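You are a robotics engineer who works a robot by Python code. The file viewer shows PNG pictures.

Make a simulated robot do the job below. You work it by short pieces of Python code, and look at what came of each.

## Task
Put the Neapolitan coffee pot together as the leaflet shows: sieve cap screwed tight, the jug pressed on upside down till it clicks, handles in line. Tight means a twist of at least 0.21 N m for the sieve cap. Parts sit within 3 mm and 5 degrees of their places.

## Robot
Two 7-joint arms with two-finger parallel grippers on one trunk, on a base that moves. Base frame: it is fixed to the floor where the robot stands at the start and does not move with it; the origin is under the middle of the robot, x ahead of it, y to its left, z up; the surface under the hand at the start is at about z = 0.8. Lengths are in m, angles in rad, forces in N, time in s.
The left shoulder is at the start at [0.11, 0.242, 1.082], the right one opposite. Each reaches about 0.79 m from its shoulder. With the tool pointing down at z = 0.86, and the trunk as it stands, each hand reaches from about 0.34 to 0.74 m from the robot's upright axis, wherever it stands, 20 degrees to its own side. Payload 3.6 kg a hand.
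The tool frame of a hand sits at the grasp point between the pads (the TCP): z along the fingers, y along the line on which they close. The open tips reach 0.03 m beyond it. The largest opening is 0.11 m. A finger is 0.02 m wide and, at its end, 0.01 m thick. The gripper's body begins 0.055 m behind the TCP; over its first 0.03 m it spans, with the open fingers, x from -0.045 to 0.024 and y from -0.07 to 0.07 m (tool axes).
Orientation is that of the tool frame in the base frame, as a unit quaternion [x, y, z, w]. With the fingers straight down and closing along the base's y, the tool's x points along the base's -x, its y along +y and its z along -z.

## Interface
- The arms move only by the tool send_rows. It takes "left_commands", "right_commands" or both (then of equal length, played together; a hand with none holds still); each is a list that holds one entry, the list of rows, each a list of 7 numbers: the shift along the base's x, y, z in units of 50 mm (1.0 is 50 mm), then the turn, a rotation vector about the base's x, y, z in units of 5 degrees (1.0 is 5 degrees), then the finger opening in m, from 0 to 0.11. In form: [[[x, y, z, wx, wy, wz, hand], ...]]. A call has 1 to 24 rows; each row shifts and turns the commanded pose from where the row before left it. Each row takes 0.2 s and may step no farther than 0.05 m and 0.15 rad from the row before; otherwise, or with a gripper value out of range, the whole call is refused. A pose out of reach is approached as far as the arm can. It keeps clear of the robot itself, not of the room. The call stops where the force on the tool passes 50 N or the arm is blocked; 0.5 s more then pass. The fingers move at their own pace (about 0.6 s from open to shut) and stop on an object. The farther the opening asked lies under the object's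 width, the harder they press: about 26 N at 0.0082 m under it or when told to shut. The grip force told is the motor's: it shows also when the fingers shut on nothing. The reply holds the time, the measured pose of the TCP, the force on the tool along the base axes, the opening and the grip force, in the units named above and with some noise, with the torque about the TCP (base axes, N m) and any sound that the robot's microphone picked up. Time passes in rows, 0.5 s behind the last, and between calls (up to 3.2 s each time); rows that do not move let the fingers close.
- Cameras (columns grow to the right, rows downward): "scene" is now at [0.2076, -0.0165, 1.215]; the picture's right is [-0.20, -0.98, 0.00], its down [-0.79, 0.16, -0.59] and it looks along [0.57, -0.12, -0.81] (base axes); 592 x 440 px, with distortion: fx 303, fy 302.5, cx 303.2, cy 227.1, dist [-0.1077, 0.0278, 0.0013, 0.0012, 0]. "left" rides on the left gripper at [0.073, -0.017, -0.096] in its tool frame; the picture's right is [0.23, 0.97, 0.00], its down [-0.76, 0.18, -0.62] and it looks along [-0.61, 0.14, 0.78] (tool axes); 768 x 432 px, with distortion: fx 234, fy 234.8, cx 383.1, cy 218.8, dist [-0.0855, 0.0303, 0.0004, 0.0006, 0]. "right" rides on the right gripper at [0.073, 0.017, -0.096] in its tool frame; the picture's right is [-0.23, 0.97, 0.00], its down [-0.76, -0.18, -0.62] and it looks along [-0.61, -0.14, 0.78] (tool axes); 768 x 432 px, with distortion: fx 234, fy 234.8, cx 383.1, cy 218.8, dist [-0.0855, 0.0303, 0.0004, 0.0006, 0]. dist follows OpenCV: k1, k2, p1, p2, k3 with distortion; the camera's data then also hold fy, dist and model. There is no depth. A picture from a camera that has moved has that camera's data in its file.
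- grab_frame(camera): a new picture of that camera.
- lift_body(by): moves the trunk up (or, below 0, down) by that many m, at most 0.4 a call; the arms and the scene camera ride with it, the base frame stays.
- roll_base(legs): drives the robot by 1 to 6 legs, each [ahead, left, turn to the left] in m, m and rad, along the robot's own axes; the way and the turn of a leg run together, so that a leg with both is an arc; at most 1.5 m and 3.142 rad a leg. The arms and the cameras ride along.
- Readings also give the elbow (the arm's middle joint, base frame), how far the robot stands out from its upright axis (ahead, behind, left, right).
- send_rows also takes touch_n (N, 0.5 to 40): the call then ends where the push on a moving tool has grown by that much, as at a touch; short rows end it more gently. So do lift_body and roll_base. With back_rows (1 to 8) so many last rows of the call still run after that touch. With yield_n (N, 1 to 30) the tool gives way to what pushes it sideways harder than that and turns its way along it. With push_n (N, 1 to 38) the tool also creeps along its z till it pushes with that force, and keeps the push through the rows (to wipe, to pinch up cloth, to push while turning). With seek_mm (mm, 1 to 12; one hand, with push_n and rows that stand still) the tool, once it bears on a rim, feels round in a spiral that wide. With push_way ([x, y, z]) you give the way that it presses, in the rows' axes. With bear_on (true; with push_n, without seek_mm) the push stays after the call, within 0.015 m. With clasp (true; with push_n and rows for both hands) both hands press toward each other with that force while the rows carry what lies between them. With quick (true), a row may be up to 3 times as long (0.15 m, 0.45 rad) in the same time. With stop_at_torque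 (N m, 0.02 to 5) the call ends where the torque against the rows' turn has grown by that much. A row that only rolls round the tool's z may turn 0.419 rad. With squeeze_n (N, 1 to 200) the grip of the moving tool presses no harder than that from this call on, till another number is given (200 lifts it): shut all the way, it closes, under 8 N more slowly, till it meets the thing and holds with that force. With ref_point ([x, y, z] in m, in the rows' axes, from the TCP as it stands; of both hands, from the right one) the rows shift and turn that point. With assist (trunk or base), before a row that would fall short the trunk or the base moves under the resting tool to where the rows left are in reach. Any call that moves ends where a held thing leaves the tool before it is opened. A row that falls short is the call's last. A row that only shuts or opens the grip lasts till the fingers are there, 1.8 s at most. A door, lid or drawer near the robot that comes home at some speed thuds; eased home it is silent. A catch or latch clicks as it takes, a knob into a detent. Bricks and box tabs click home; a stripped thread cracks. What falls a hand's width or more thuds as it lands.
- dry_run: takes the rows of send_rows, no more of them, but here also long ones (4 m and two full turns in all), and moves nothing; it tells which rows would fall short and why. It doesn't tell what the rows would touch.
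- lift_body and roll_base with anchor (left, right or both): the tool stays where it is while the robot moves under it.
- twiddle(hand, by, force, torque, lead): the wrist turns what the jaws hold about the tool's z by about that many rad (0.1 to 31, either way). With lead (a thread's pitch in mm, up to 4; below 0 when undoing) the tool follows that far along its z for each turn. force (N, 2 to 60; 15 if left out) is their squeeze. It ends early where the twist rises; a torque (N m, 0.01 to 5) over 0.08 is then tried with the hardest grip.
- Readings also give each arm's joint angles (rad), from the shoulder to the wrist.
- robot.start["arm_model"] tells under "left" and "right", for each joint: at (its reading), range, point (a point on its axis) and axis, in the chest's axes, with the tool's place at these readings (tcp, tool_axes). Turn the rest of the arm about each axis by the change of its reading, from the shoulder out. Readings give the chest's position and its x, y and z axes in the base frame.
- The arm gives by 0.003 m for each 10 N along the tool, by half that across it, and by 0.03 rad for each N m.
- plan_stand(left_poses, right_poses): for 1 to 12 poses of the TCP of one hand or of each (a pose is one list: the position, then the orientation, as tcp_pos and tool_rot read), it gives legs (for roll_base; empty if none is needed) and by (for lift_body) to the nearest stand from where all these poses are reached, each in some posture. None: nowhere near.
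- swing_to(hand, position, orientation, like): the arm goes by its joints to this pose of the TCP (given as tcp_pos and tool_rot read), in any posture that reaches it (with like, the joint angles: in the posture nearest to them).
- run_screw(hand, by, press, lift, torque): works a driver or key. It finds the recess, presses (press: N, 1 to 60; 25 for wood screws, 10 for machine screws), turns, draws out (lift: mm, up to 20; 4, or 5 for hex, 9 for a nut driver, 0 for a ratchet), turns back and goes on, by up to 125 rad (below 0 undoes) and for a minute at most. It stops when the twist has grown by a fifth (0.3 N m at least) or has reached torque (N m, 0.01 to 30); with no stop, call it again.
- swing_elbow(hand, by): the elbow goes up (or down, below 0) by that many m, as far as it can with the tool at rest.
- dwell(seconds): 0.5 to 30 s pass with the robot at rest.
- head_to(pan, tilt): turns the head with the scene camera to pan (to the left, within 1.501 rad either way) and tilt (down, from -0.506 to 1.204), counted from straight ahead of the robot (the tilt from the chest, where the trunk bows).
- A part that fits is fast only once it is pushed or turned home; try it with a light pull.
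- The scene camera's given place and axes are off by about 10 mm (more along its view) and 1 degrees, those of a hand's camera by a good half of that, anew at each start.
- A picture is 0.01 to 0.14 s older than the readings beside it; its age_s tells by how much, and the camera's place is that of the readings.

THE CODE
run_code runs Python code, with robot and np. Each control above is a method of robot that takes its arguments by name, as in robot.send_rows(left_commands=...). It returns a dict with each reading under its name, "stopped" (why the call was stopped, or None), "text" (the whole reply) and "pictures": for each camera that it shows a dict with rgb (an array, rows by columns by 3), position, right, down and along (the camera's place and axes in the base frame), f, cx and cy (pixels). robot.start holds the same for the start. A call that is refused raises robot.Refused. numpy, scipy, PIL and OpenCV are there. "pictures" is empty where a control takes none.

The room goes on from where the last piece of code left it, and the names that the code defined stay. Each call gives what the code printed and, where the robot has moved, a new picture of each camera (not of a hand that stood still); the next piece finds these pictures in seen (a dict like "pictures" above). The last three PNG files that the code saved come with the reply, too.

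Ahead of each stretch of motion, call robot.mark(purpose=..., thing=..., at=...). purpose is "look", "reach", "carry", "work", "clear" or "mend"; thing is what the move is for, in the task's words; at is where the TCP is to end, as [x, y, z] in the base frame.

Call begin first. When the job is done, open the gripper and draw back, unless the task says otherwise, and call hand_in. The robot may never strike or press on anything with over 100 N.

Request:
begin()

```text
The code runs in /workdir/runs/start0.
t: 0.0
left_tcp_pos: [0.4851, 0.1241, 1.1068]
left_tool_rot: [0.0, 1.0, 0.0, 0.0]
left_force: [0.4, -0.7, 0.4]
left_torque: [0.03, -0.01, 0.01]
left_opening: 0.11
left_gripper_force: 0.1
left_joint angles: [2.445, 0.522, -1.703, 1.665, 2.84, -2.103, 1.862]
left_elbow: [0.344, 0.3696, 1.2444]
right_tcp_pos: [0.3416, -0.2291, 1.0685]
right_tool_rot: [0.0, 1.0, 0.0, 0.0]
right_force: [-1.1, -0.5, 0.5]
right_torque: [0.0, -0.01, 0.03]
right_opening: 0.1099
right_gripper_force: 0.1
right_joint angles: [2.178, 1.021, -1.232, 2.33, -1.883, 2.402, -2.616]
right_elbow: [0.2826, -0.491, 1.1546]
trunk travel left (down, up): [-0.2, 0.563]
robot x, y, heading: [0.0014, 0.0006, -0.002]
stands out: [0.54, 0.281, 0.438, 0.561]
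chest position: [0.0913, -0.0002, 1.0863]
chest axes: [[0.9677, 0.0, -0.2523], [0.0, 1.0, 0.0001], [0.2523, -0.0001, 0.9677]]
head pan, tilt: [-0.202, 0.944]
at 0 s; pictures: scene, right, left
```

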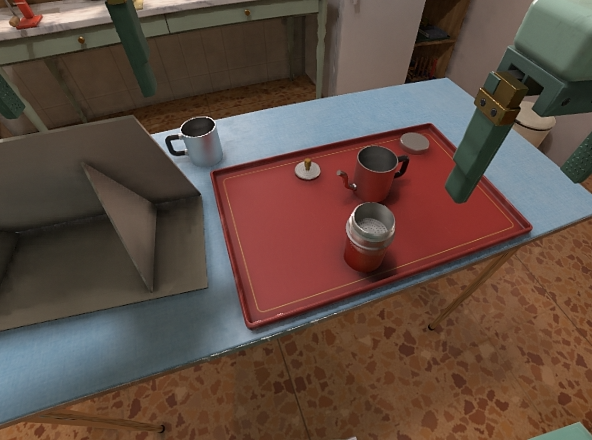

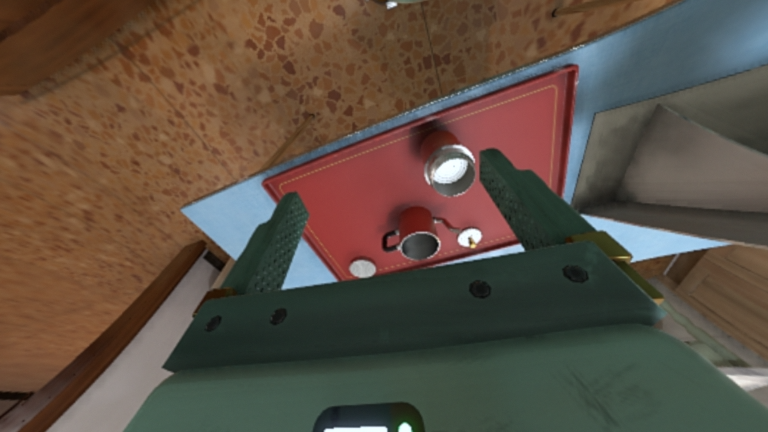

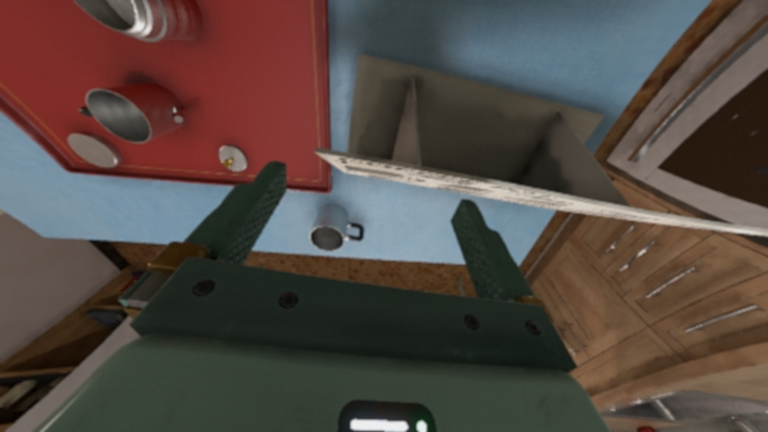

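```python
import cv2, numpy as np
from PIL import Image
print(robot.start.keys())
for k,p in robot.start['pictures'].items():
    print(k,{a:b for a,b in p.items() if a!='rgb'})
print(robot.start['arm_model'])
def save(p,name,box=None,s=2):
    im=p['rgb'] if isinstance(p,dict) else p
    if box: im=im[box[1]:box[3],box[0]:box[2]]
    im=cv2.resize(np.ascontiguousarray(im),None,fx=s,fy=s,interpolation=cv2.INTER_CUBIC)
    Image.fromarray(im).save(name)
P0=robot.start['pictures']
save(P0['scene'],'a.png',(280,110,460,290),6)
save(P0['left'],'b.png',None,2)
save(P0['right'],'c.png',(320,100,520,300),5)
```

```text
dict_keys(['stopped', 'text', 't', 'left_tcp_pos', 'left_tool_rot', 'left_force', 'left_torque', 'left_opening', 'left_gripper_force', 'left_joint angles', 'left_elbow', 'right_tcp_pos', 'right_tool_rot', 'right_force', 'right_torque', 'right_opening', 'right_gripper_force', 'right_joint angles', 'right_elbow', 'trunk travel left (down, up)', 'robot x, y, heading', 'stands out', 'chest position', 'chest axes', 'head pan, tilt', 'pictures', 'arm_model'])
scene {'position': array([ 0.2076, -0.0165,  1.215 ]), 'right': array([-2.009e-01, -9.796e-01,  1.000e-04]), 'down': array([-0.7938,  0.1628, -0.5859]), 'along': array([ 0.574 , -0.1178, -0.8104]), 'f': 303.0, 'cx': 303.2, 'cy': 227.1, 'fy': 302.5, 'dist': array([-0.1077,  0.0278,  0.0013,  0.0012,  0.    ]), 'model': 'radial', 'age_s': 0.101}
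right {'position': array([ 0.2677, -0.2143,  1.1628]), 'right': array([ 0.2282,  0.9736, -0.0023]), 'down': array([ 0.7618, -0.177 ,  0.6231]), 'along': array([ 0.6063, -0.1439, -0.7822]), 'f': 234.0, 'cx': 383.1, 'cy': 218.8, 'fy': 234.8, 'dist': array([-0.0855,  0.0303,  0.0004,  0.0006,  0.    ]), 'model': 'radial', 'age_s': 0.106}
left {'position': array([0.4129, 0.1072, 1.2037]), 'right': array([-2.273e-01,  9.738e-01,  2.000e-04]), 'down': array([0.7614, 0.1776, 0.6235]), 'along': array([ 0.6071,  0.1419, -0.7818]), 'f': 234.0, 'cx': 383.1, 'cy': 218.8, 'fy': 234.8, 'dist': array([-0.0855,  0.0303,  0.0004,  0.0006,  0.    ]), 'model': 'radial', 'age_s': 0.107}
{'left': {'at': [2.44556, 0.52133, -1.70431, 1.66435, 2.84, -2.1033, 1.86296], 'range': [[-1.15192, 2.96706], [-0.40143, 2.56563], [-2.56563, 2.56563], [0.03491, 2.51327], [-2.86234, 2.86234], [-2.86234, 2.86234], [-3.00197, 3.00197]], 'point': [[0.0193, 0.1738, 0.0001], [0.0193, 0.2418, 0.0001], [0.0713, 0.2884, 0.0624], [0.2048, 0.3721, 0.2164], [0.2557, 0.3011, 0.2578], [0.3271, 0.1244, 0.3029], [0.341, 0.1244, 0.2497]], 'axis': [[0.0, -1.0, 0.0001], [-0.7678, 0.0001, 0.6407], [-0.5555, -0.4981, -0.6658], [0.7185, 0.1153, -0.6859], [-0.3647, 0.9022, -0.2304], [-0.9289, 0.249, 0.2743], [-0.2527, 0.0003, 0.9676]], 'slides': [False, False, False, False, False, False, False], 'tcp': [0.3751, 0.1244, 0.1191], 'tool_axes': [[-0.9676, -0.0007, -0.2527], [-0.0006, 1.0, -0.0005], [0.2527, -0.0003, -0.9676]]}, 'right': {'at': [2.17817, 1.02102, -1.23203, 2.32984, -1.88356, 2.40175, -2.61572], 'range': [[-1.15192, 2.96706], [-0.40143, 2.56563], [-2.56563, 2.56563], [0.03491, 2.51327], [-2.86234, 2.86234], [-2.86234, 2.86234], [-3.00197, 3.00197]], 'point': [[0.0193, -0.1736, 0.0002], [0.0193, -0.2416, 0.0002], [0.0594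, -0.3214, 0.0281], [0.1668, -0.4933, 0.1147], [0.1895, -0.4144, 0.1657], [0.1986, -0.2295, 0.2295], [0.2124, -0.2295, 0.1763]], 'axis': [[0.0, -1.0, 0.0001], [0.5713, -0.0001, -0.8208], [0.4289, -0.8526, 0.2986], [-0.7714, -0.1736, 0.6123], [0.046, 0.9444, 0.3257], [-0.2945, 0.7488, -0.5938], [0.2524, -0.0001, -0.9676]], 'slides': [False, False, False, False, False, False, False], 'tcp': [0.2465, -0.2295, 0.0456], 'tool_axes': [[-0.9676, -0.0001, -0.2524], [-0.0001, 1.0, -0.0001], [0.2524, -0.0001, -0.9676]]}}
at 0 s; pictures: a.png, b.png, c.png
```

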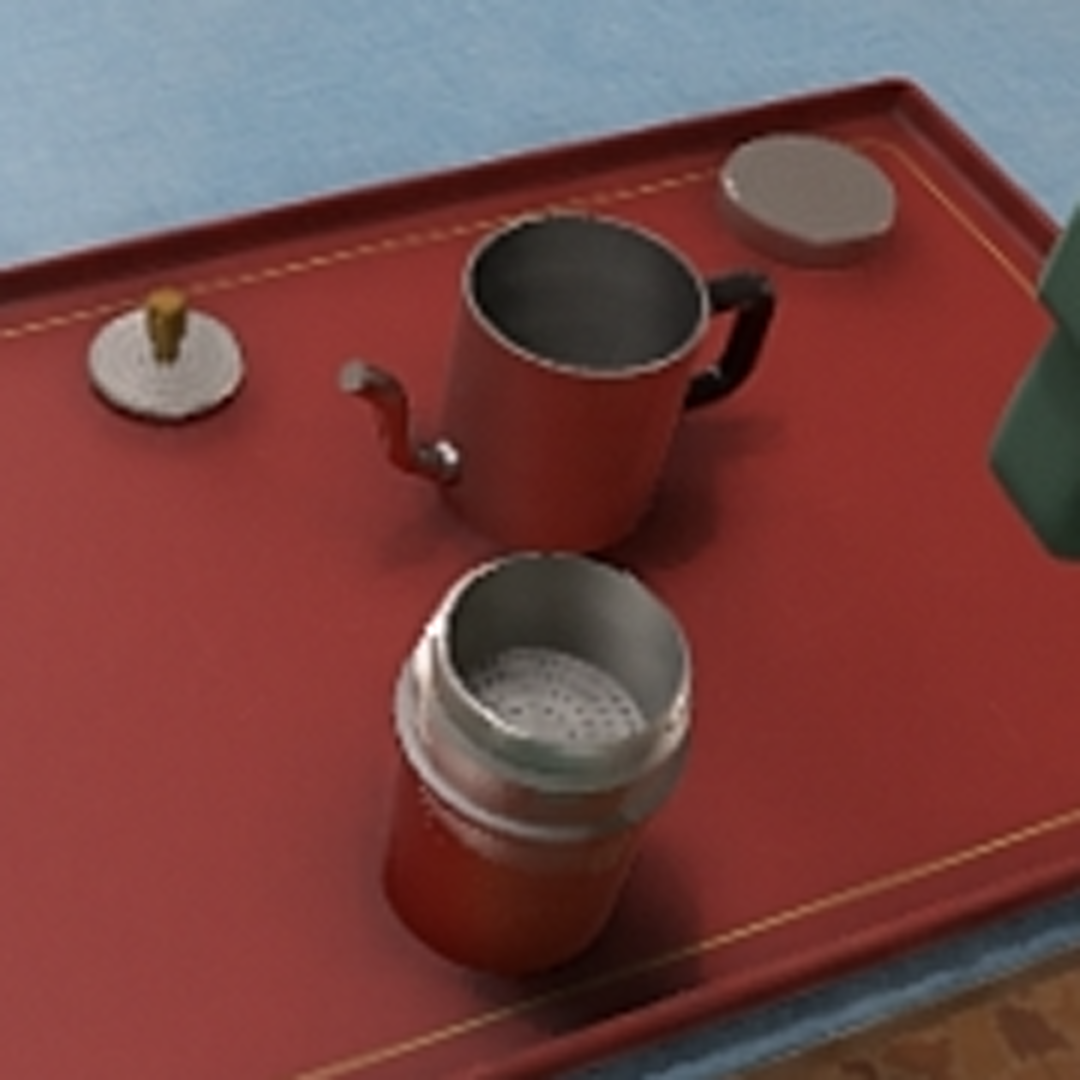

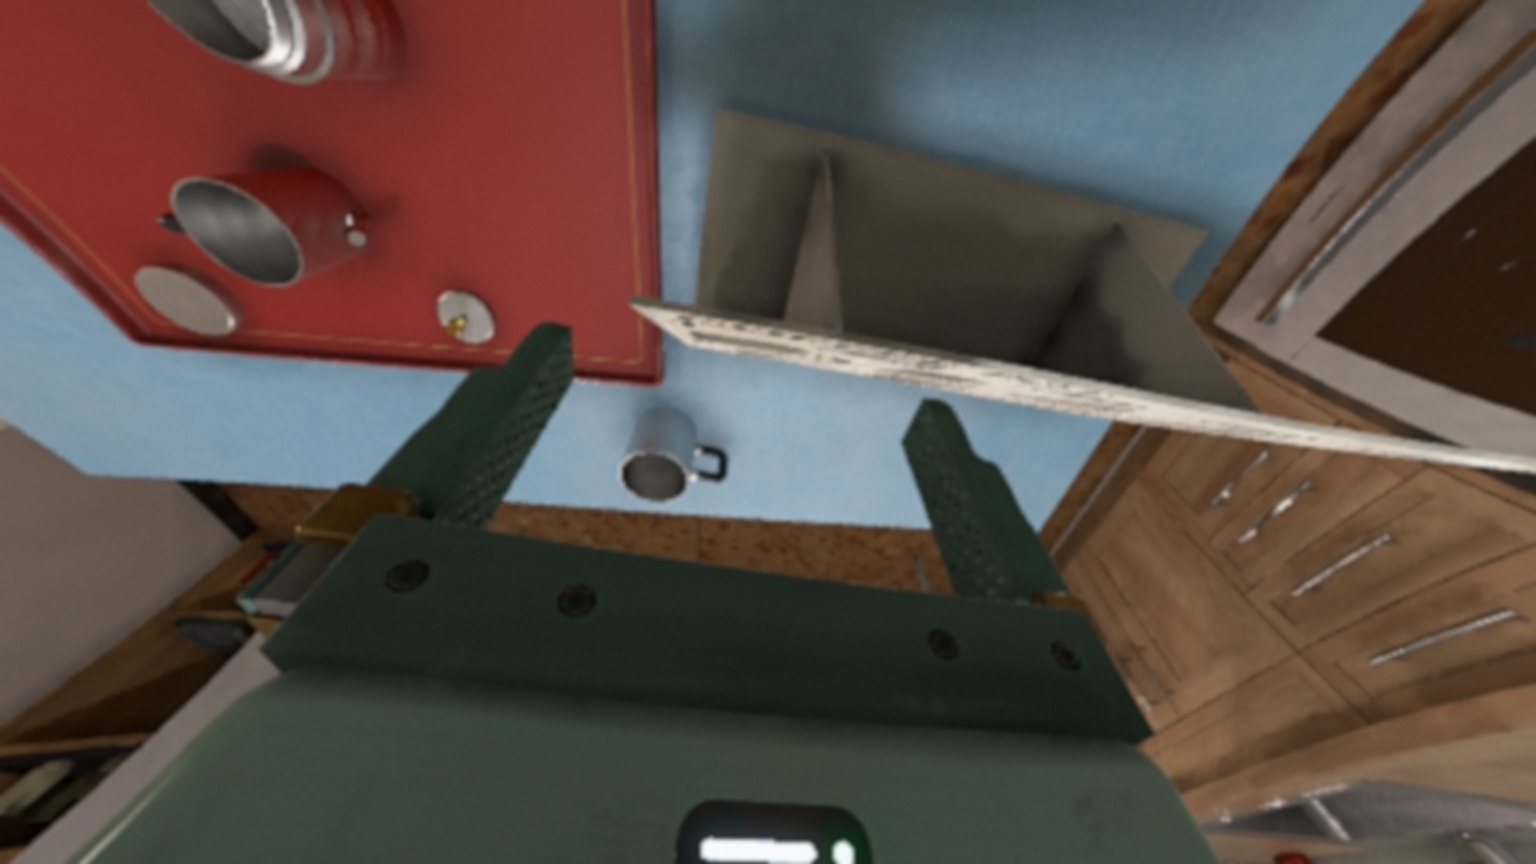

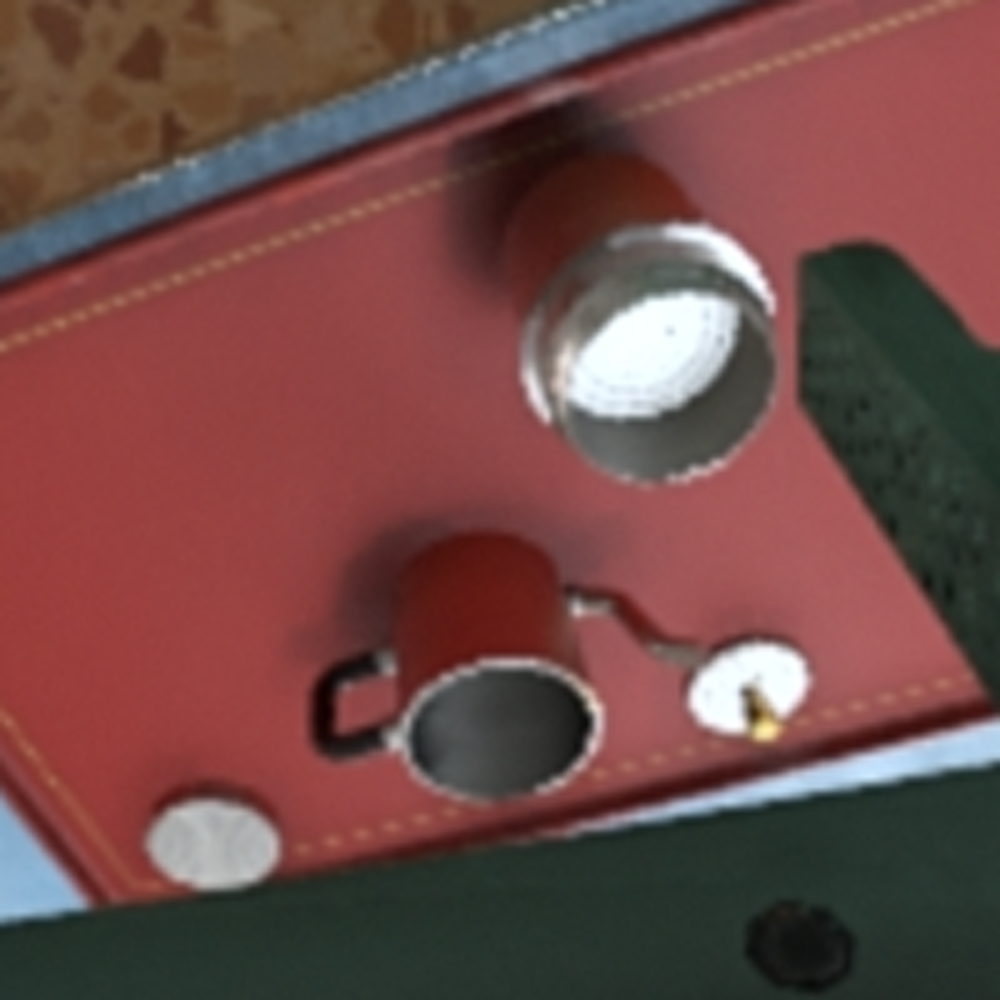

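```python
from scipy.spatial.transform import Rotation as R
from scipy.optimize import least_squares
np.set_printoptions(precision=4,suppress=True,linewidth=160)
def KK(p): return np.array([[p['f'],0,p['cx']],[0,p.get('fy',p['f']),p['cy']],[0,0,1.]])
def CR(p):
    M=np.array([p['right'],p['down'],p['along']]).T
    u,s,v=np.linalg.svd(M); return u@v
def ray(p,u,v):
    n=cv2.undistortPointsIter(np.array([[[u,v]]],float),KK(p),np.array(p['dist']),None,None,(3,100,1e-9))[0,0]
    d=CR(p)@np.array([n[0],n[1],1]); return d/np.linalg.norm(d)
def onz(p,u,v,z):
    d=ray(p,u,v); o=p['position']; return o+d*(z-o[2])/d[2]
def proj(p,X):
    X=np.atleast_2d(np.array(X,float)); c=(X-p['position'])@CR(p)
    return cv2.projectPoints(c,np.zeros(3),np.zeros(3),KK(p),np.array(p['dist']))[0][:,0]
def tri(*obs):
    A=np.zeros((3,3));b=np.zeros(3)
    for p,u,v in obs:
        d=ray(p,u,v);M=np.eye(3)-np.outer(d,d);A+=M;b+=M@p['position']
    X=np.linalg.solve(A,b)
    return X,[round(float(np.linalg.norm(np.cross(X-p['position'],ray(p,u,v)))),4) for p,u,v in obs]
S,L,Rr=P0['scene'],P0['left'],P0['right']
print('knob',tri((S,307.5,159.5),(L,227,163),(Rr,472.5,245)))
print('cap',tri((S,414,141),(L,91,150),(Rr,362,268.5)))
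print('jug top',tri((S,377.5,158.5),(L,118,115),(Rr,420,245.5)))
print('boiler top',tri((S,374,218),(Rr,452,175.5)))
print('tray near left',tri((S,249,328),(Rr,577,65)))
print('tray near right',tri((S,532,229),(Rr,263,182)))
print('tray far left',tri((S,210,172),(L,331,191)))
print('stand base near right',tri((S,207,288),(L,358,55),(Rr,595,113)))
print('leaflet top right',tri((S,133,114),(L,316,151)))
print('leaflet bottom right',onz(S,201,195,0.8), onz(L,345,173,0.8))
print('base near left',onz(L,603,116,.8))
print('mug',tri((S,198,126),(L,327,237)))
for z in (.95,1.0): print(onz(L,767,229,z),onz(L,316,151,z))
```

```text
knob (array([ 0.6352, -0.1155,  0.8318]), [0.0044, 0.0073, 0.0034])
cap (array([ 0.6723, -0.3589,  0.8146]), [0.0076, 0.009, 0.0027])
jug top (array([ 0.5635, -0.2192,  0.8794]), [0.0048, 0.0082, 0.0038])
boiler top (array([ 0.43  , -0.1601,  0.892 ]), [0.0017, 0.0017])
tray near left (array([0.3476, 0.0306, 0.8053]), [0.0011, 0.0011])
tray near right (array([ 0.4141, -0.4684,  0.8061]), [0.0009, 0.0009])
tray far left (array([0.6653, 0.069 , 0.8126]), [0.0082, 0.0082])
stand base near right (array([0.43  , 0.0833, 0.7921]), [0.0077, 0.0125, 0.005])
leaflet top right (array([0.4738, 0.0838, 1.0653]), [0.0052, 0.0052])
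leaflet bottom right [0.6122 0.0946 0.8   ] [0.6339 0.0838 0.8   ]
base near left [0.4227 0.4952 0.8   ]
mug (array([0.7257, 0.0773, 0.8779]), [0.0072, 0.0072])
[0.5018 0.6972 0.95  ] [0.5313 0.0563 0.95  ]
[0.4843 0.5809 1.    ] [0.508  0.0663 1.    ]
at 0 s; pictures: none, as the robot has not moved
```

```python
AM=robot.start['arm_model']
last=robot.start
def chest(rd):
    M=np.array(rd['chest axes']).T; u,s,v=np.linalg.svd(M)
    return np.array(rd['chest position']),u@v
def fk(h,q,ch=None,pts=False):
    m=AM[h]; cp,cR=ch if ch is not None else chest(last)
    Rm=np.eye(3);t=np.zeros(3);P=[]
    for i in range(7):
        a=np.array(m['axis'][i]);a=a/np.linalg.norm(a);p=np.array(m['point'][i])
        P.append(cp+cR@(Rm@p+t))
        Ri=cv2.Rodrigues(a*(q[i]-m['at'][i]))[0]
        t=t+Rm@(p-Ri@p);Rm=Rm@Ri
    pos=cp+cR@(Rm@np.array(m['tcp'])+t);rot=cR@Rm@np.array(m['tool_axes']).T
    return (pos,rot,np.array(P)) if pts else (pos,rot)
print(fk('left',last['left_joint angles'],pts=True))
print(fk('right',last['right_joint angles'],pts=True))
def ik(h,pos,rot,q0,ch=None,w=0.003):
    rg=np.array(AM[h]['range']);q0=np.clip(q0,rg[:,0]+.021,rg[:,1]-.021)
    def f(q):
        p,r=fk(h,q,ch);return np.r_[p-pos,0.2*R.from_matrix(r@rot.T).as_rotvec(),w*(q-q0)]
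    s=least_squares(f,q0,bounds=(rg[:,0]+.02,rg[:,1]-.02))
    return s.x,np.linalg.norm(s.fun[:6])
CAM={'left':(np.array([0.073,-0.017,-0.096]),np.array([[0.2273,0.9738,0],[-0.7614,0.1776,-0.6235],[-0.6071,0.1419,0.7818]]).T),
     'right':(np.array([0.073,0.017,-0.096]),np.array([[-0.2273,0.9738,0],[-0.7614,-0.1776,-0.6235],[-0.6071,-0.1419,0.7818]]).T)}
def vcam(h,pos,rot):
    c,M=CAM[h];M=rot@M;d=dict(P0[h]);d.update(position=pos+rot@c,right=M[:,0],down=M[:,1],along=M[:,2]);return d
D0=np.diag([-1.,1,-1])
def Rz(a):return R.from_euler('z',a,degrees=True).as_matrix()
def Ry(a):return R.from_euler('y',a,degrees=True).as_matrix()
def Rx(a):return R.from_euler('x',a,degrees=True).as_matrix()
def lf(a,b): return np.array([0.474+0.15*b,0.085+0.41*a,1.065-0.265*b])
ims=[]
for wz,tilt,yaw,wy in [(1.28,22,-180,.29),(1.28,22,-193,.29),(1.33,15,-190,.29),(1.25,28,-190,.29)]:
    rot=Ry(tilt)@Rz(yaw)@D0
    w=np.array([0.11+np.sqrt(.585**2-(wz-1.082)**2-(wy-.242)**2),wy,wz]);pos=w+0.19*rot[:,2]
    c=vcam('left',pos,rot);im=P0['left']['rgb'].copy()
    for a in np.linspace(0,1,15):
        for b in np.linspace(0,1,11):
            cv2.circle(im,tuple(proj(c,lf(a,b))[0].astype(int)),2,(255,255,0),-1)
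    ims.append(im);print(pos,c['position'],ik('left',pos,rot,np.array(last['left_joint angles'])-[0,0,0,1,0,0,3]))
Image.fromarray(np.vstack([np.hstack(ims[:2]),np.hstack(ims[2:])])).save('a.png')
```

```text
(array([0.4841, 0.1241, 1.107 ]), array([[-1.0001,  0.0008,  0.0004],
       [ 0.0008,  1.    , -0.0014],
       [-0.0004, -0.0015, -1.0001]]), array([[0.11  , 0.1736, 1.0815],
       [0.11  , 0.2416, 1.0816],
       [0.176 , 0.2882, 1.1287],
       [0.3441, 0.3721, 1.2439],
       [0.4037, 0.3011, 1.2712],
       [0.4841, 0.1243, 1.297 ],
       [0.4841, 0.1243, 1.242 ]]))
(array([ 0.3412, -0.2297,  1.0682]), array([[-1.    , -0.0006, -0.0007],
       [-0.0006,  1.    , -0.0001],
       [ 0.0007, -0.0001, -1.    ]]), array([[ 0.11  , -0.1738,  1.0816],
       [ 0.11  , -0.2418,  1.0816],
       [ 0.1559, -0.3216,  1.0985],
       [ 0.2817, -0.4935,  1.1551],
       [ 0.3165, -0.4146,  1.1988],
       [ 0.3414, -0.2297,  1.2582],
       [ 0.3412, -0.2297,  1.2032]]))
[0.5872 0.29   1.1038] [0.6908 0.307  1.1655] (array([ 2.2839,  0.6201, -1.764 ,  1.1401,  2.8423, -2.4416, -1.6817]), np.float64(0.061545620808128))
[0.5872 0.29   1.1038] [0.6927 0.2901 1.1648] (array([ 2.2837,  0.6201, -1.7637,  1.1401,  2.8423, -2.4419, -1.9083]), np.float64(0.06154526397938257))
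[0.5885 0.29   1.1465] [0.6856 0.2941 1.2198] (array([ 2.3595,  0.6041, -1.7399,  1.102 ,  2.8423, -2.4658, -1.8532]), np.float64(0.055021955312636324))
[0.5791 0.29   1.0822] [0.6903 0.2941 1.1319] (array([ 2.2601,  0.6444, -1.8043,  1.2007,  2.8423, -2.4037, -1.8614]), np.float64(0.07284068858933068))
at 0 s; pictures: a.png
```

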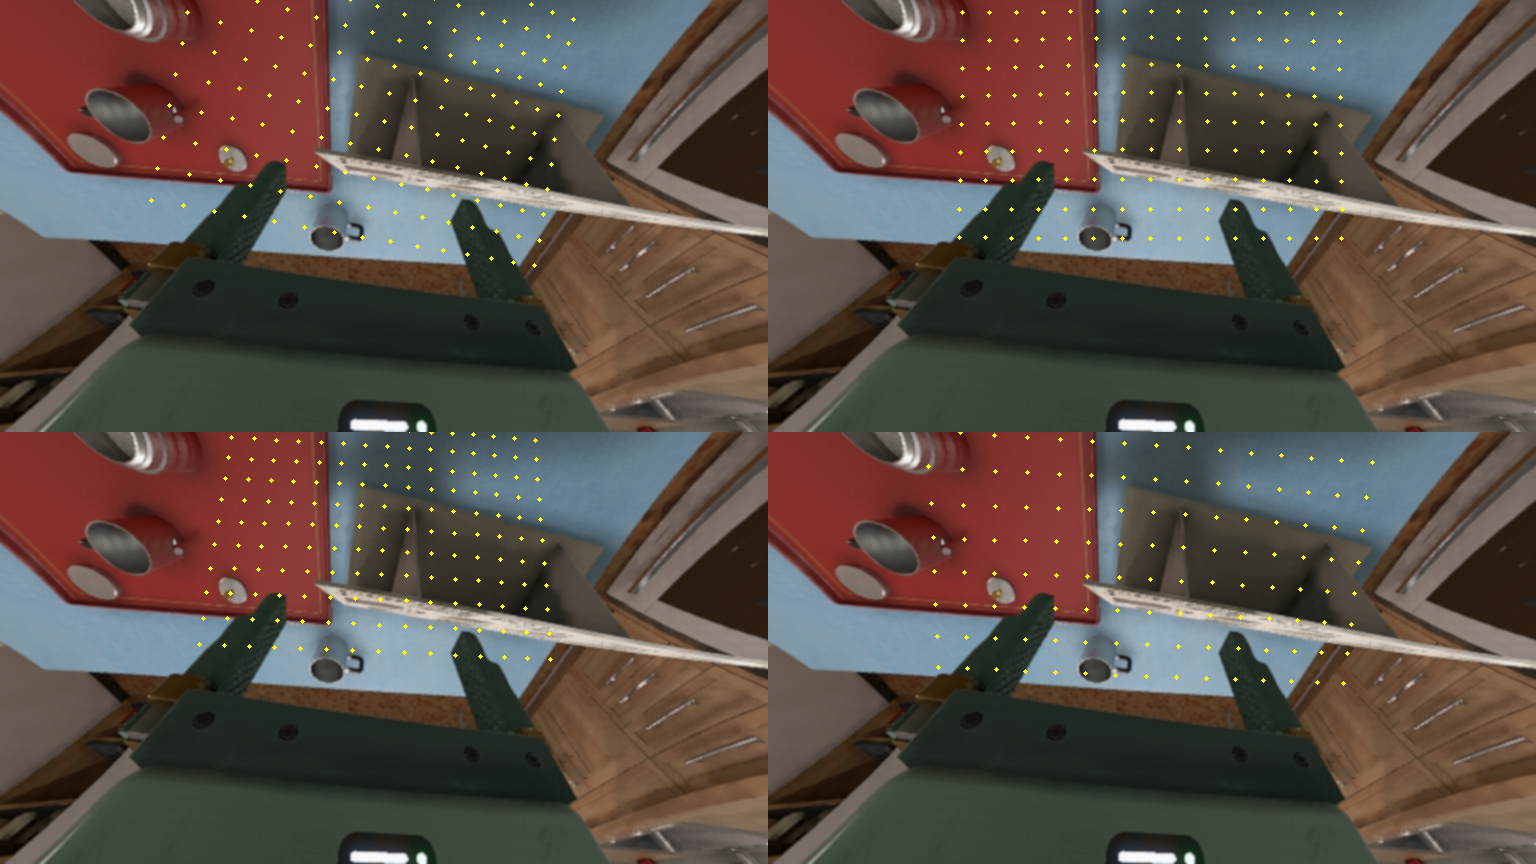

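```python
mask=np.full((432,768),255,np.uint8)
cv2.fillPoly(mask,[np.array([(40,432),(135,338),(120,300),(150,255),(185,240),(235,187),(275,160),(287,185),(243,265),(478,297),(450,218),(468,199),(500,235),(540,295),(575,370),(615,432)])],0)
mm=np.zeros((1432,1768),np.uint8);mm[500:932,500:1268]=mask
sd=cv2.distanceTransform(mm,2,5)-cv2.distanceTransform(255-mm,2,5)
G=np.array([lf(a,b) for a in np.linspace(0.03,.97,10) for b in np.linspace(0.03,.97,8)])
Gd=np.array([lf(a,b) for a in np.linspace(0,1,20) for b in np.linspace(0,1,15)])
e1=np.array([0,.001,0]);e2=np.array([.0005,0,-.00087])
from scipy.ndimage import map_coordinates
qL0=np.array(last['left_joint angles'])
def score(q,ch=None,v=False):
    pos,rot,P=fk('left',q,ch,True);c=vcam('left',pos,rot)
    if ((G-c['position'])@c['along']).min()<0.03: return -5+((G-c['position'])@c['along']).min()
    if (c['position']-G[0])@[.87,0,.5]<0.02: return -3
    U=proj(c,np.vstack([G,G+e1,G+e2])).reshape(3,-1,2);u=U[0]
    J=np.stack([U[1]-u,U[2]-u],2);s=np.linalg.svd(J,compute_uv=False)[:,1]
    d=map_coordinates(sd,[u[:,1]+500,u[:,0]+500],order=1,mode='nearest');vis=1/(1+np.exp(-np.clip(d/6,-30,30)))
    pts=np.array([pos+rot@[0,.06,.03],pos+rot@[0,-.06,.03],pos-.08*rot[:,2],P[5],P[4],(P[4]+P[5])/2,P[3]]);rad=np.array([.01,.01,.08,.06,.06,.06,.06])
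    cl=(np.linalg.norm(pts[:,None]-Gd,axis=2).min(1)-rad).min()
    if v: print('vis',vis.mean(),'res',s.min(),s.mean(),'clear',cl,'pos',pos,'z',rot[:,2],'x',rot[:,0],'q',q)
    return np.mean(vis*np.minimum(s,.8)**.5)-10*max(0,.04-cl)-0.002*np.sum((q-qL0)[:6]**2)-0.0005*(q-qL0)[6]**2
from scipy.optimize import minimize
rg=np.array(AM['left']['range'])*1.;rg[:,0]+=.08;rg[:,1]-=.08;rg[3,0]=.45
ims=[]
for d7 in (-1.5,-2.3,-3.1,-4.2):
    q0=np.clip(np.array([2.36,.6,-1.74,1.1,2.75,-2.4,1.5+d7]),rg[:,0],rg[:,1])
    s=minimize(lambda q:-score(q),q0,bounds=rg,method='L-BFGS-B',options=dict(eps=1e-3,maxiter=60))
    print(-s.fun);score(s.x,v=True)
    pos,rot=fk('left',s.x);c=vcam('left',pos,rot);im=P0['left']['rgb'].copy()
    for u in proj(c,Gd): cv2.circle(im,tuple(u.astype(int)),2,(255,255,0),-1)
    ims.append(im)
Image.fromarray(np.vstack([np.hstack(ims[:2]),np.hstack(ims[2:])])).save('a.png')
```

```text
0.6880102432330694
vis 0.89482576 res 0.33575357700782354 0.687170976777001 clear 0.046024172342729 pos [0.6042 0.0912 1.0051] z [-0.0501  0.5599 -0.8271] x [0.9719 0.2182 0.0889] q [ 2.1335 -0.086  -1.9144  0.8468  2.7823 -2.6457 -0.9951]
0.7254622355301866
vis 0.92910385 res 0.3972987975752162 0.682530790050686 clear 0.052961267059272246 pos [0.5733 0.1475 1.0763] z [ 0.0023  0.259  -0.9659] x [0.9985 0.0527 0.0165] q [ 2.2472  0.3288 -1.6622  1.28    2.7823 -2.5232 -1.1643]
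0.7542335254946557
vis 0.9204334 res 0.4982010995577981 0.7737475135668578 clear 0.03999786238179008 pos [0.551  0.1522 1.0792] z [-0.0414  0.0286 -0.9988] x [ 0.9859 -0.1612 -0.0455] q [ 2.2645  0.4782 -1.6401  1.4068  2.7823 -2.281  -1.5212]
0.7999634698286123
vis 0.9483484 res 0.5613551532087823 0.7868338471263068 clear 0.07090319852084283 pos [0.5791 0.4496 1.0969] z [-0.1571  0.2366 -0.9589] x [ 0.9868 -0.0021 -0.1622] q [ 2.3851  0.7201 -1.98    0.9457  2.7823 -2.63   -1.9672]
at 0 s; pictures: a.png
```

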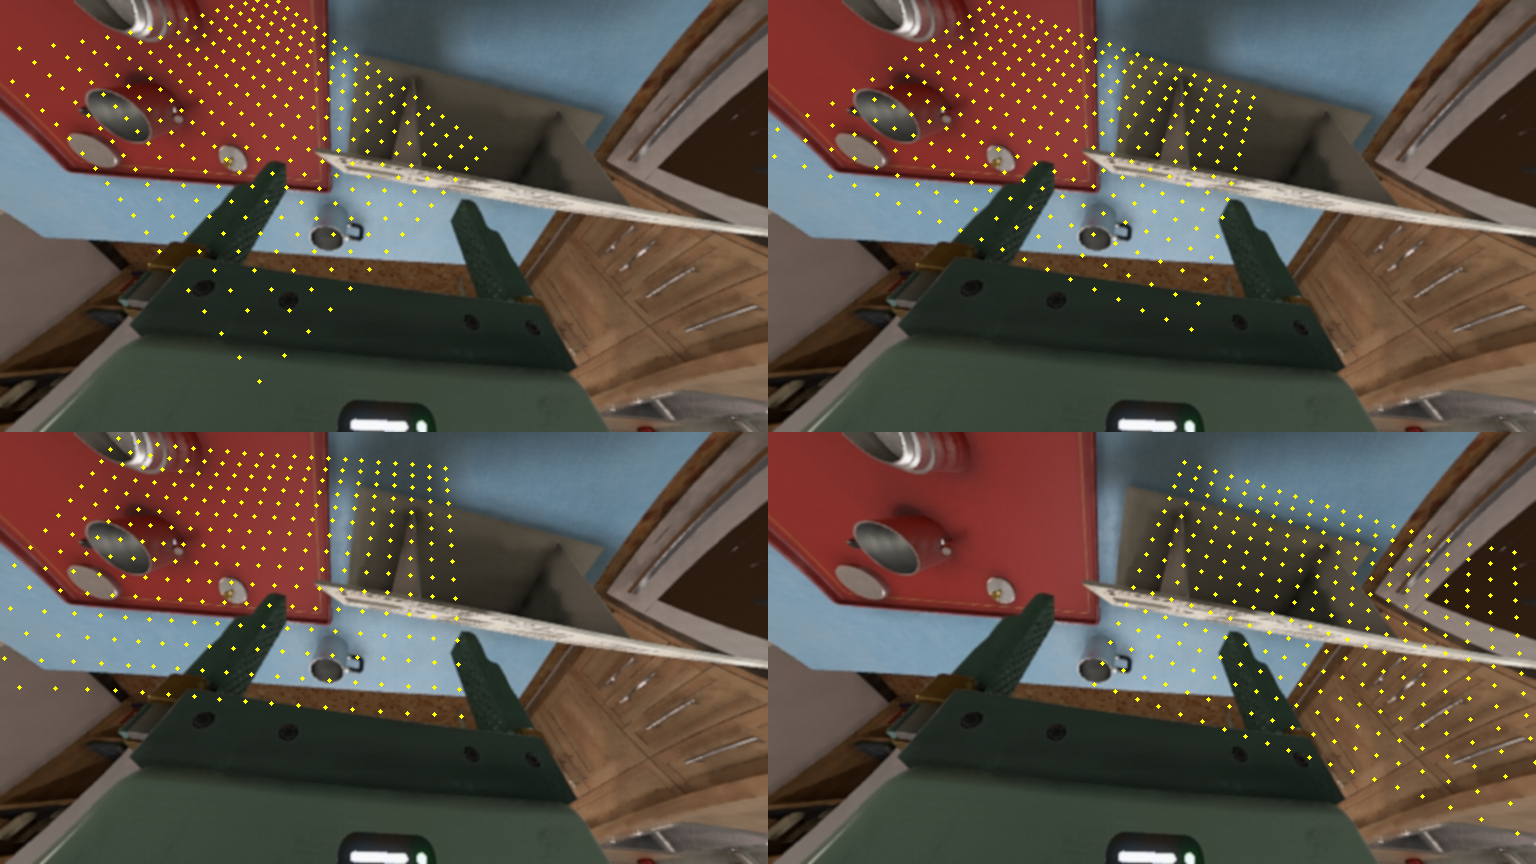

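```python
from scipy.interpolate import CubicSpline, PchipInterpolator
def pose(h,rd=None):
    rd=rd or last;return np.array(rd[h+'_tcp_pos']),R.from_quat(rd[h+'_tool_rot']).as_matrix()
def torows(Ps,Rs,op):
    op=np.broadcast_to(op,(len(Ps)-1,))
    return [[*map(float,(Ps[i+1]-Ps[i])/.05),*map(float,R.from_matrix(Rs[i+1]@Rs[i].T).as_rotvec(degrees=True)/5),float(op[i])] for i in range(len(Ps)-1)]
def ease(n,a=2):
    w=np.minimum(np.minimum(np.arange(1,n+1),np.arange(n,0,-1))/(a+1),1);return np.r_[0,np.cumsum(w)/w.sum()]
def bez(pts,s):
    pts=[np.array(p,float) for p in pts]
    while len(pts)>1: pts=[a*(1-s)+b*s for a,b in zip(pts,pts[1:])]
    return pts[0]
def show(r,hs=('left','right')):
    print('t',r['t'],'stopped',r['stopped'])
    for h in hs:
        if h+'_tcp_pos' not in r: continue
        p,M=pose(h,r);print(h,p,'x',M[:,0],'z',M[:,2],'F',r[h+'_force'],'T',r[h+'_torque'],'op',r[h+'_opening'],r[h+'_gripper_force'],'q',r[h+'_joint angles'],'elb',r[h+'_elbow'])
    for k in r:
        if k not in robot.start: print(k,r[k])
def send(l=None,r=None,**kw):
    global last
    a={}
    if l is not None:a['left_commands']=[l]
    if r is not None:a['right_commands']=[r]
    last=robot.send_rows(**a,**kw);show(last);return last
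p,M=pose('left');s=ease(24,1)
Ps=[bez([p,p+[.01,0,.05],[.56,.15,1.13],[.553,.165,1.09]],t) for t in s];Rs=[Rz(-189*t)@M for t in s]
rows=torows(Ps,Rs,.11)
print(robot.dry_run(left_commands=[rows])['text'])
```

```text
left hand would fall short: row 3, 5 (row 3: joint 5 at its end (1 is at the shoulder); short by 0.005 m and 0.14 rad; another posture of the arm reaches the last pose; with assist the robot looks for a place from which the rows are in reach)
at 0 s; pictures: scene
```

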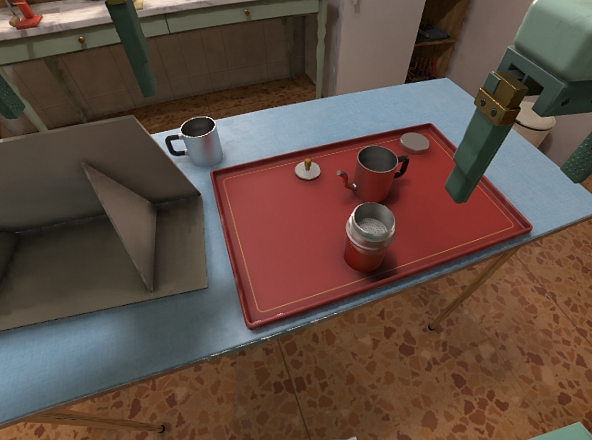

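```python
p,M=pose('left');s=ease(24,1)
cands={}
for name,cps,tl in [('a',[p,p+[.02,-.02,.04],[.555,.13,1.12],[.553,.155,1.088]],0),('b',[p,p+[.02,0,.03],[.555,.13,1.11],[.553,.155,1.088]],0),('c',[p,p+[.02,0,.04],[.555,.13,1.12],[.553,.16,1.088]],8),('d',[p,p+[.02,0,.04],[.555,.13,1.12],[.553,.16,1.088]],-8)]:
    Ps=[bez(cps,t) for t in s];Rs=[Ry(-tl*np.sin(np.pi*t))@Rz(-189*t)@M for t in s]
    cands[name]=torows(Ps,Rs,.11)
    print(name,robot.dry_run(left_commands=[cands[name]])['text'])
```

```text
a left hand would fall short: row 4 (row 4: joint 5 at its end (1 is at the shoulder); short by 0.003 m and 0.07 rad; another posture of the arm reaches the last pose; with assist the robot looks for a place from which the rows are in reach)
b every row is in reach
c every row is in reach
d left hand would fall short: row 2, 3, 4, 5, 7, 8, 10, 12 (row 2: joint 5 at its end (1 is at the shoulder); short by 0.004 m and 0.105 rad; another posture of the arm reaches the last pose; with assist the robot looks for a place from which the rows are in reach)
at 0 s; pictures: scene
```

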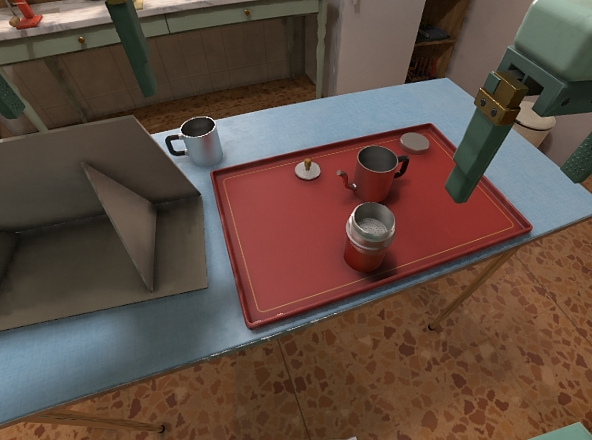

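```python
robot.mark(purpose='look',thing='leaflet',at=[.553,.16,1.088])
send(l=cands['c'])
def grab(cam,n=6):
    ps=[robot.grab_frame(camera=cam)['pictures'][cam] for i in range(n)]
    d=dict(ps[-1]);d['rgb']=np.mean([p['rgb'] for p in ps],0).round().astype(np.uint8)
    for k in ('position','right','down','along'): d[k]=np.mean([p[k] for p in ps],0)
    return d
L1=grab('left',4)
save(L1,'a.png',(0,0,520,300),3)
```

```text
t 5.3 stopped None
left [0.5519 0.1594 1.0867] x [ 0.9875 -0.1575 -0.0002] z [ 0.0002  0.002  -1.    ] F [-0.8, 0.6, -0.3] T [-0.01, -0.01, 0.0] op 0.11 0.0 q [2.171, 0.511, -1.452, 1.435, 2.766, -2.423, -1.389] elb [0.378, 0.3704, 1.1811]
right [ 0.3415 -0.2292  1.0686] x [-1.  0.  0.] z [ 0.  0. -1.] F [-0.4, 0.5, 0.2] T [0.01, 0.0, -0.03] op 0.1099 0.1 q [2.183, 1.021, -1.23, 2.328, -1.881, 2.405, -2.618] elb [0.2826, -0.491, 1.1546]
left joints allow a turn about the tool's z of [1.745, -4.887]
at 5 s; pictures: scene, left, a.png
```

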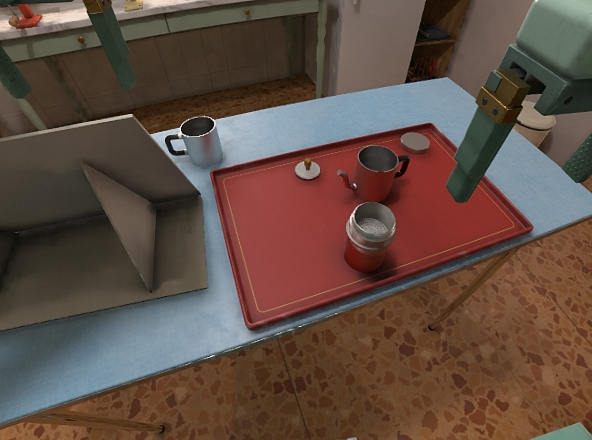

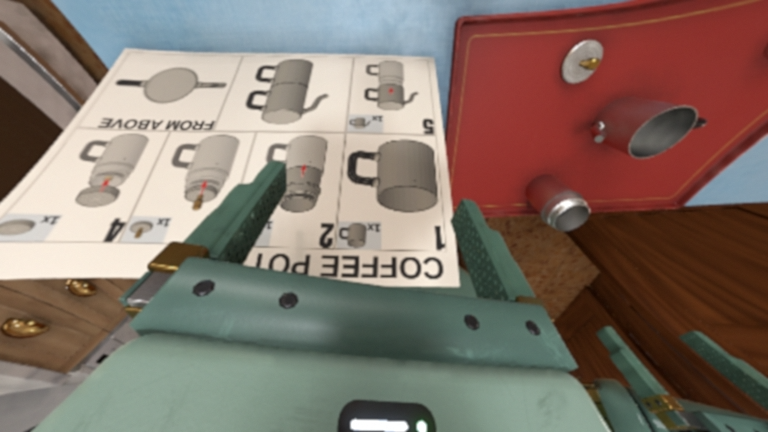

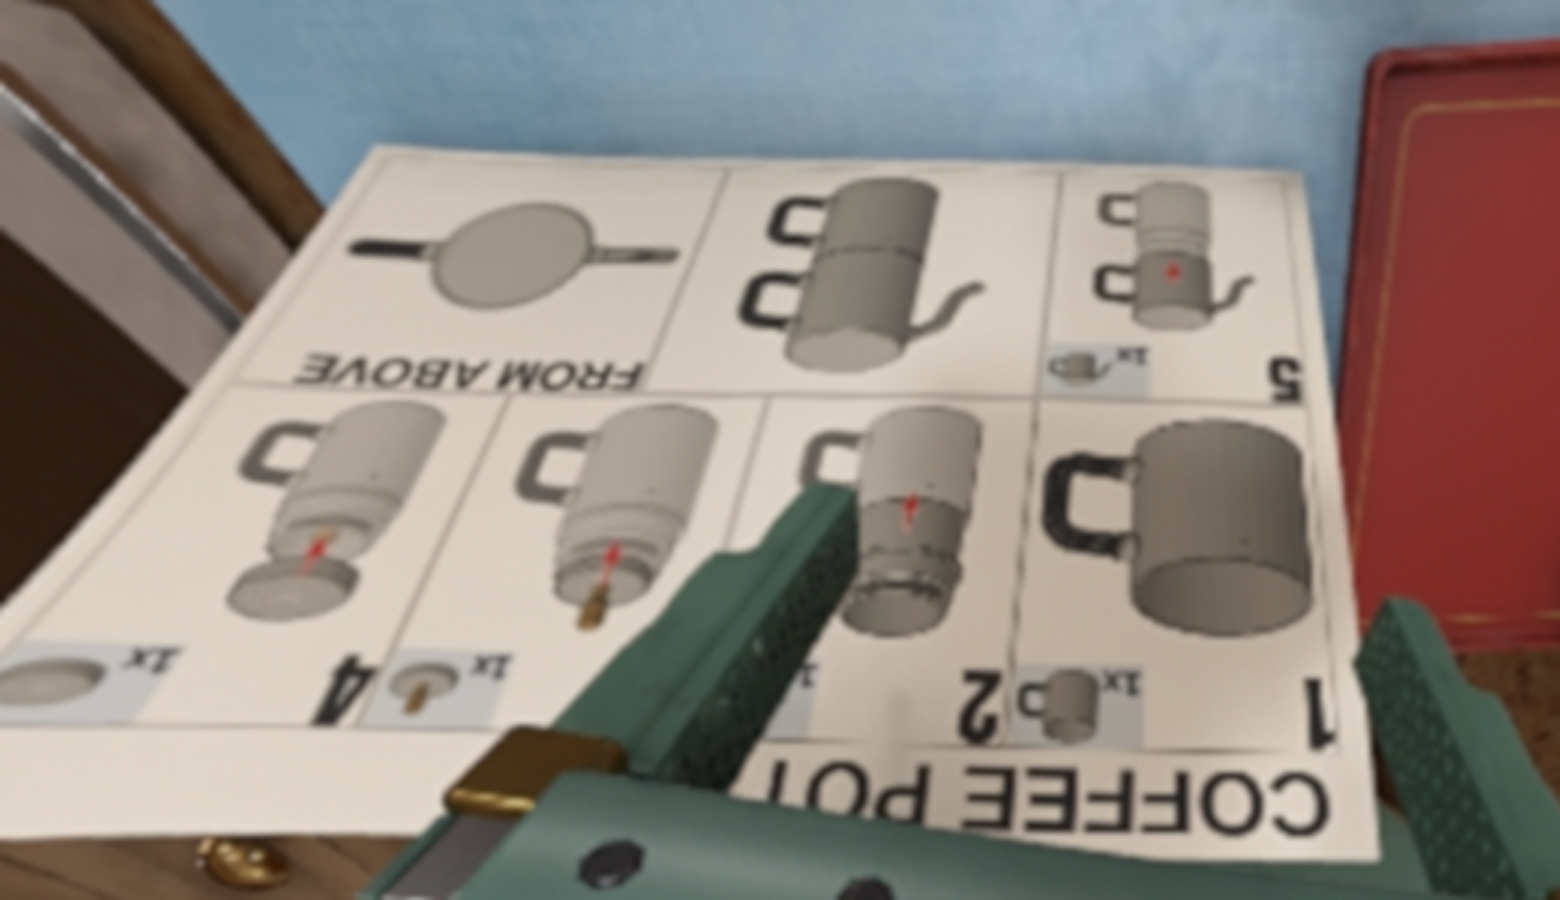

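```python
def und(p,uv): return cv2.undistortPointsIter(np.array(uv,float).reshape(-1,1,2),KK(p),np.array(p['dist']),None,None,(3,100,1e-9))[:,0]
# homography from grid corners
src=und(L1,np.array([(1337,752),(1287,183),(385,158),(360,728),(1008,745),(729,169),(1062,175),(232,383),(1036,399)])/3-.33)
dst=np.array([(0,0),(0,2),(4,2),(3,0),(1,0),(2.5,2),(1,2),(4,1),(1,1)],float)*[370,480]+[40,160]
H,_=cv2.findHomography(dst,src)
xx,yy=np.meshgrid(np.arange(1560),np.arange(1160));n=cv2.perspectiveTransform(np.stack([xx,yy],-1).reshape(-1,1,2).astype(float),H)[:,0]
def dist(p,n):
    k1,k2,p1,p2,k3=p['dist'];x,y=n[...,0],n[...,1];r2=x*x+y*y;f=1+k1*r2+k2*r2*r2
    return np.stack([p['f']*(x*f+2*p1*x*y+p2*(r2+2*x*x))+p['cx'],p['fy']*(y*f+p1*(r2+2*y*y)+2*p2*x*y)+p['cy']],-1)
uv=dist(L1,n).reshape(1160,1560,2).astype(np.float32)
LF=cv2.remap(L1['rgb'],uv[...,0],uv[...,1],cv2.INTER_CUBIC)
Image.fromarray(LF).save('a.png')
save(L1,'b.png',(500,10,768,250),5)
S1=grab('scene',6);R1=grab('right',6)
save(S1,'c.png',(150,100,240,180),10)
```

```text
at 5 s; pictures: a.png, b.png, c.png
```

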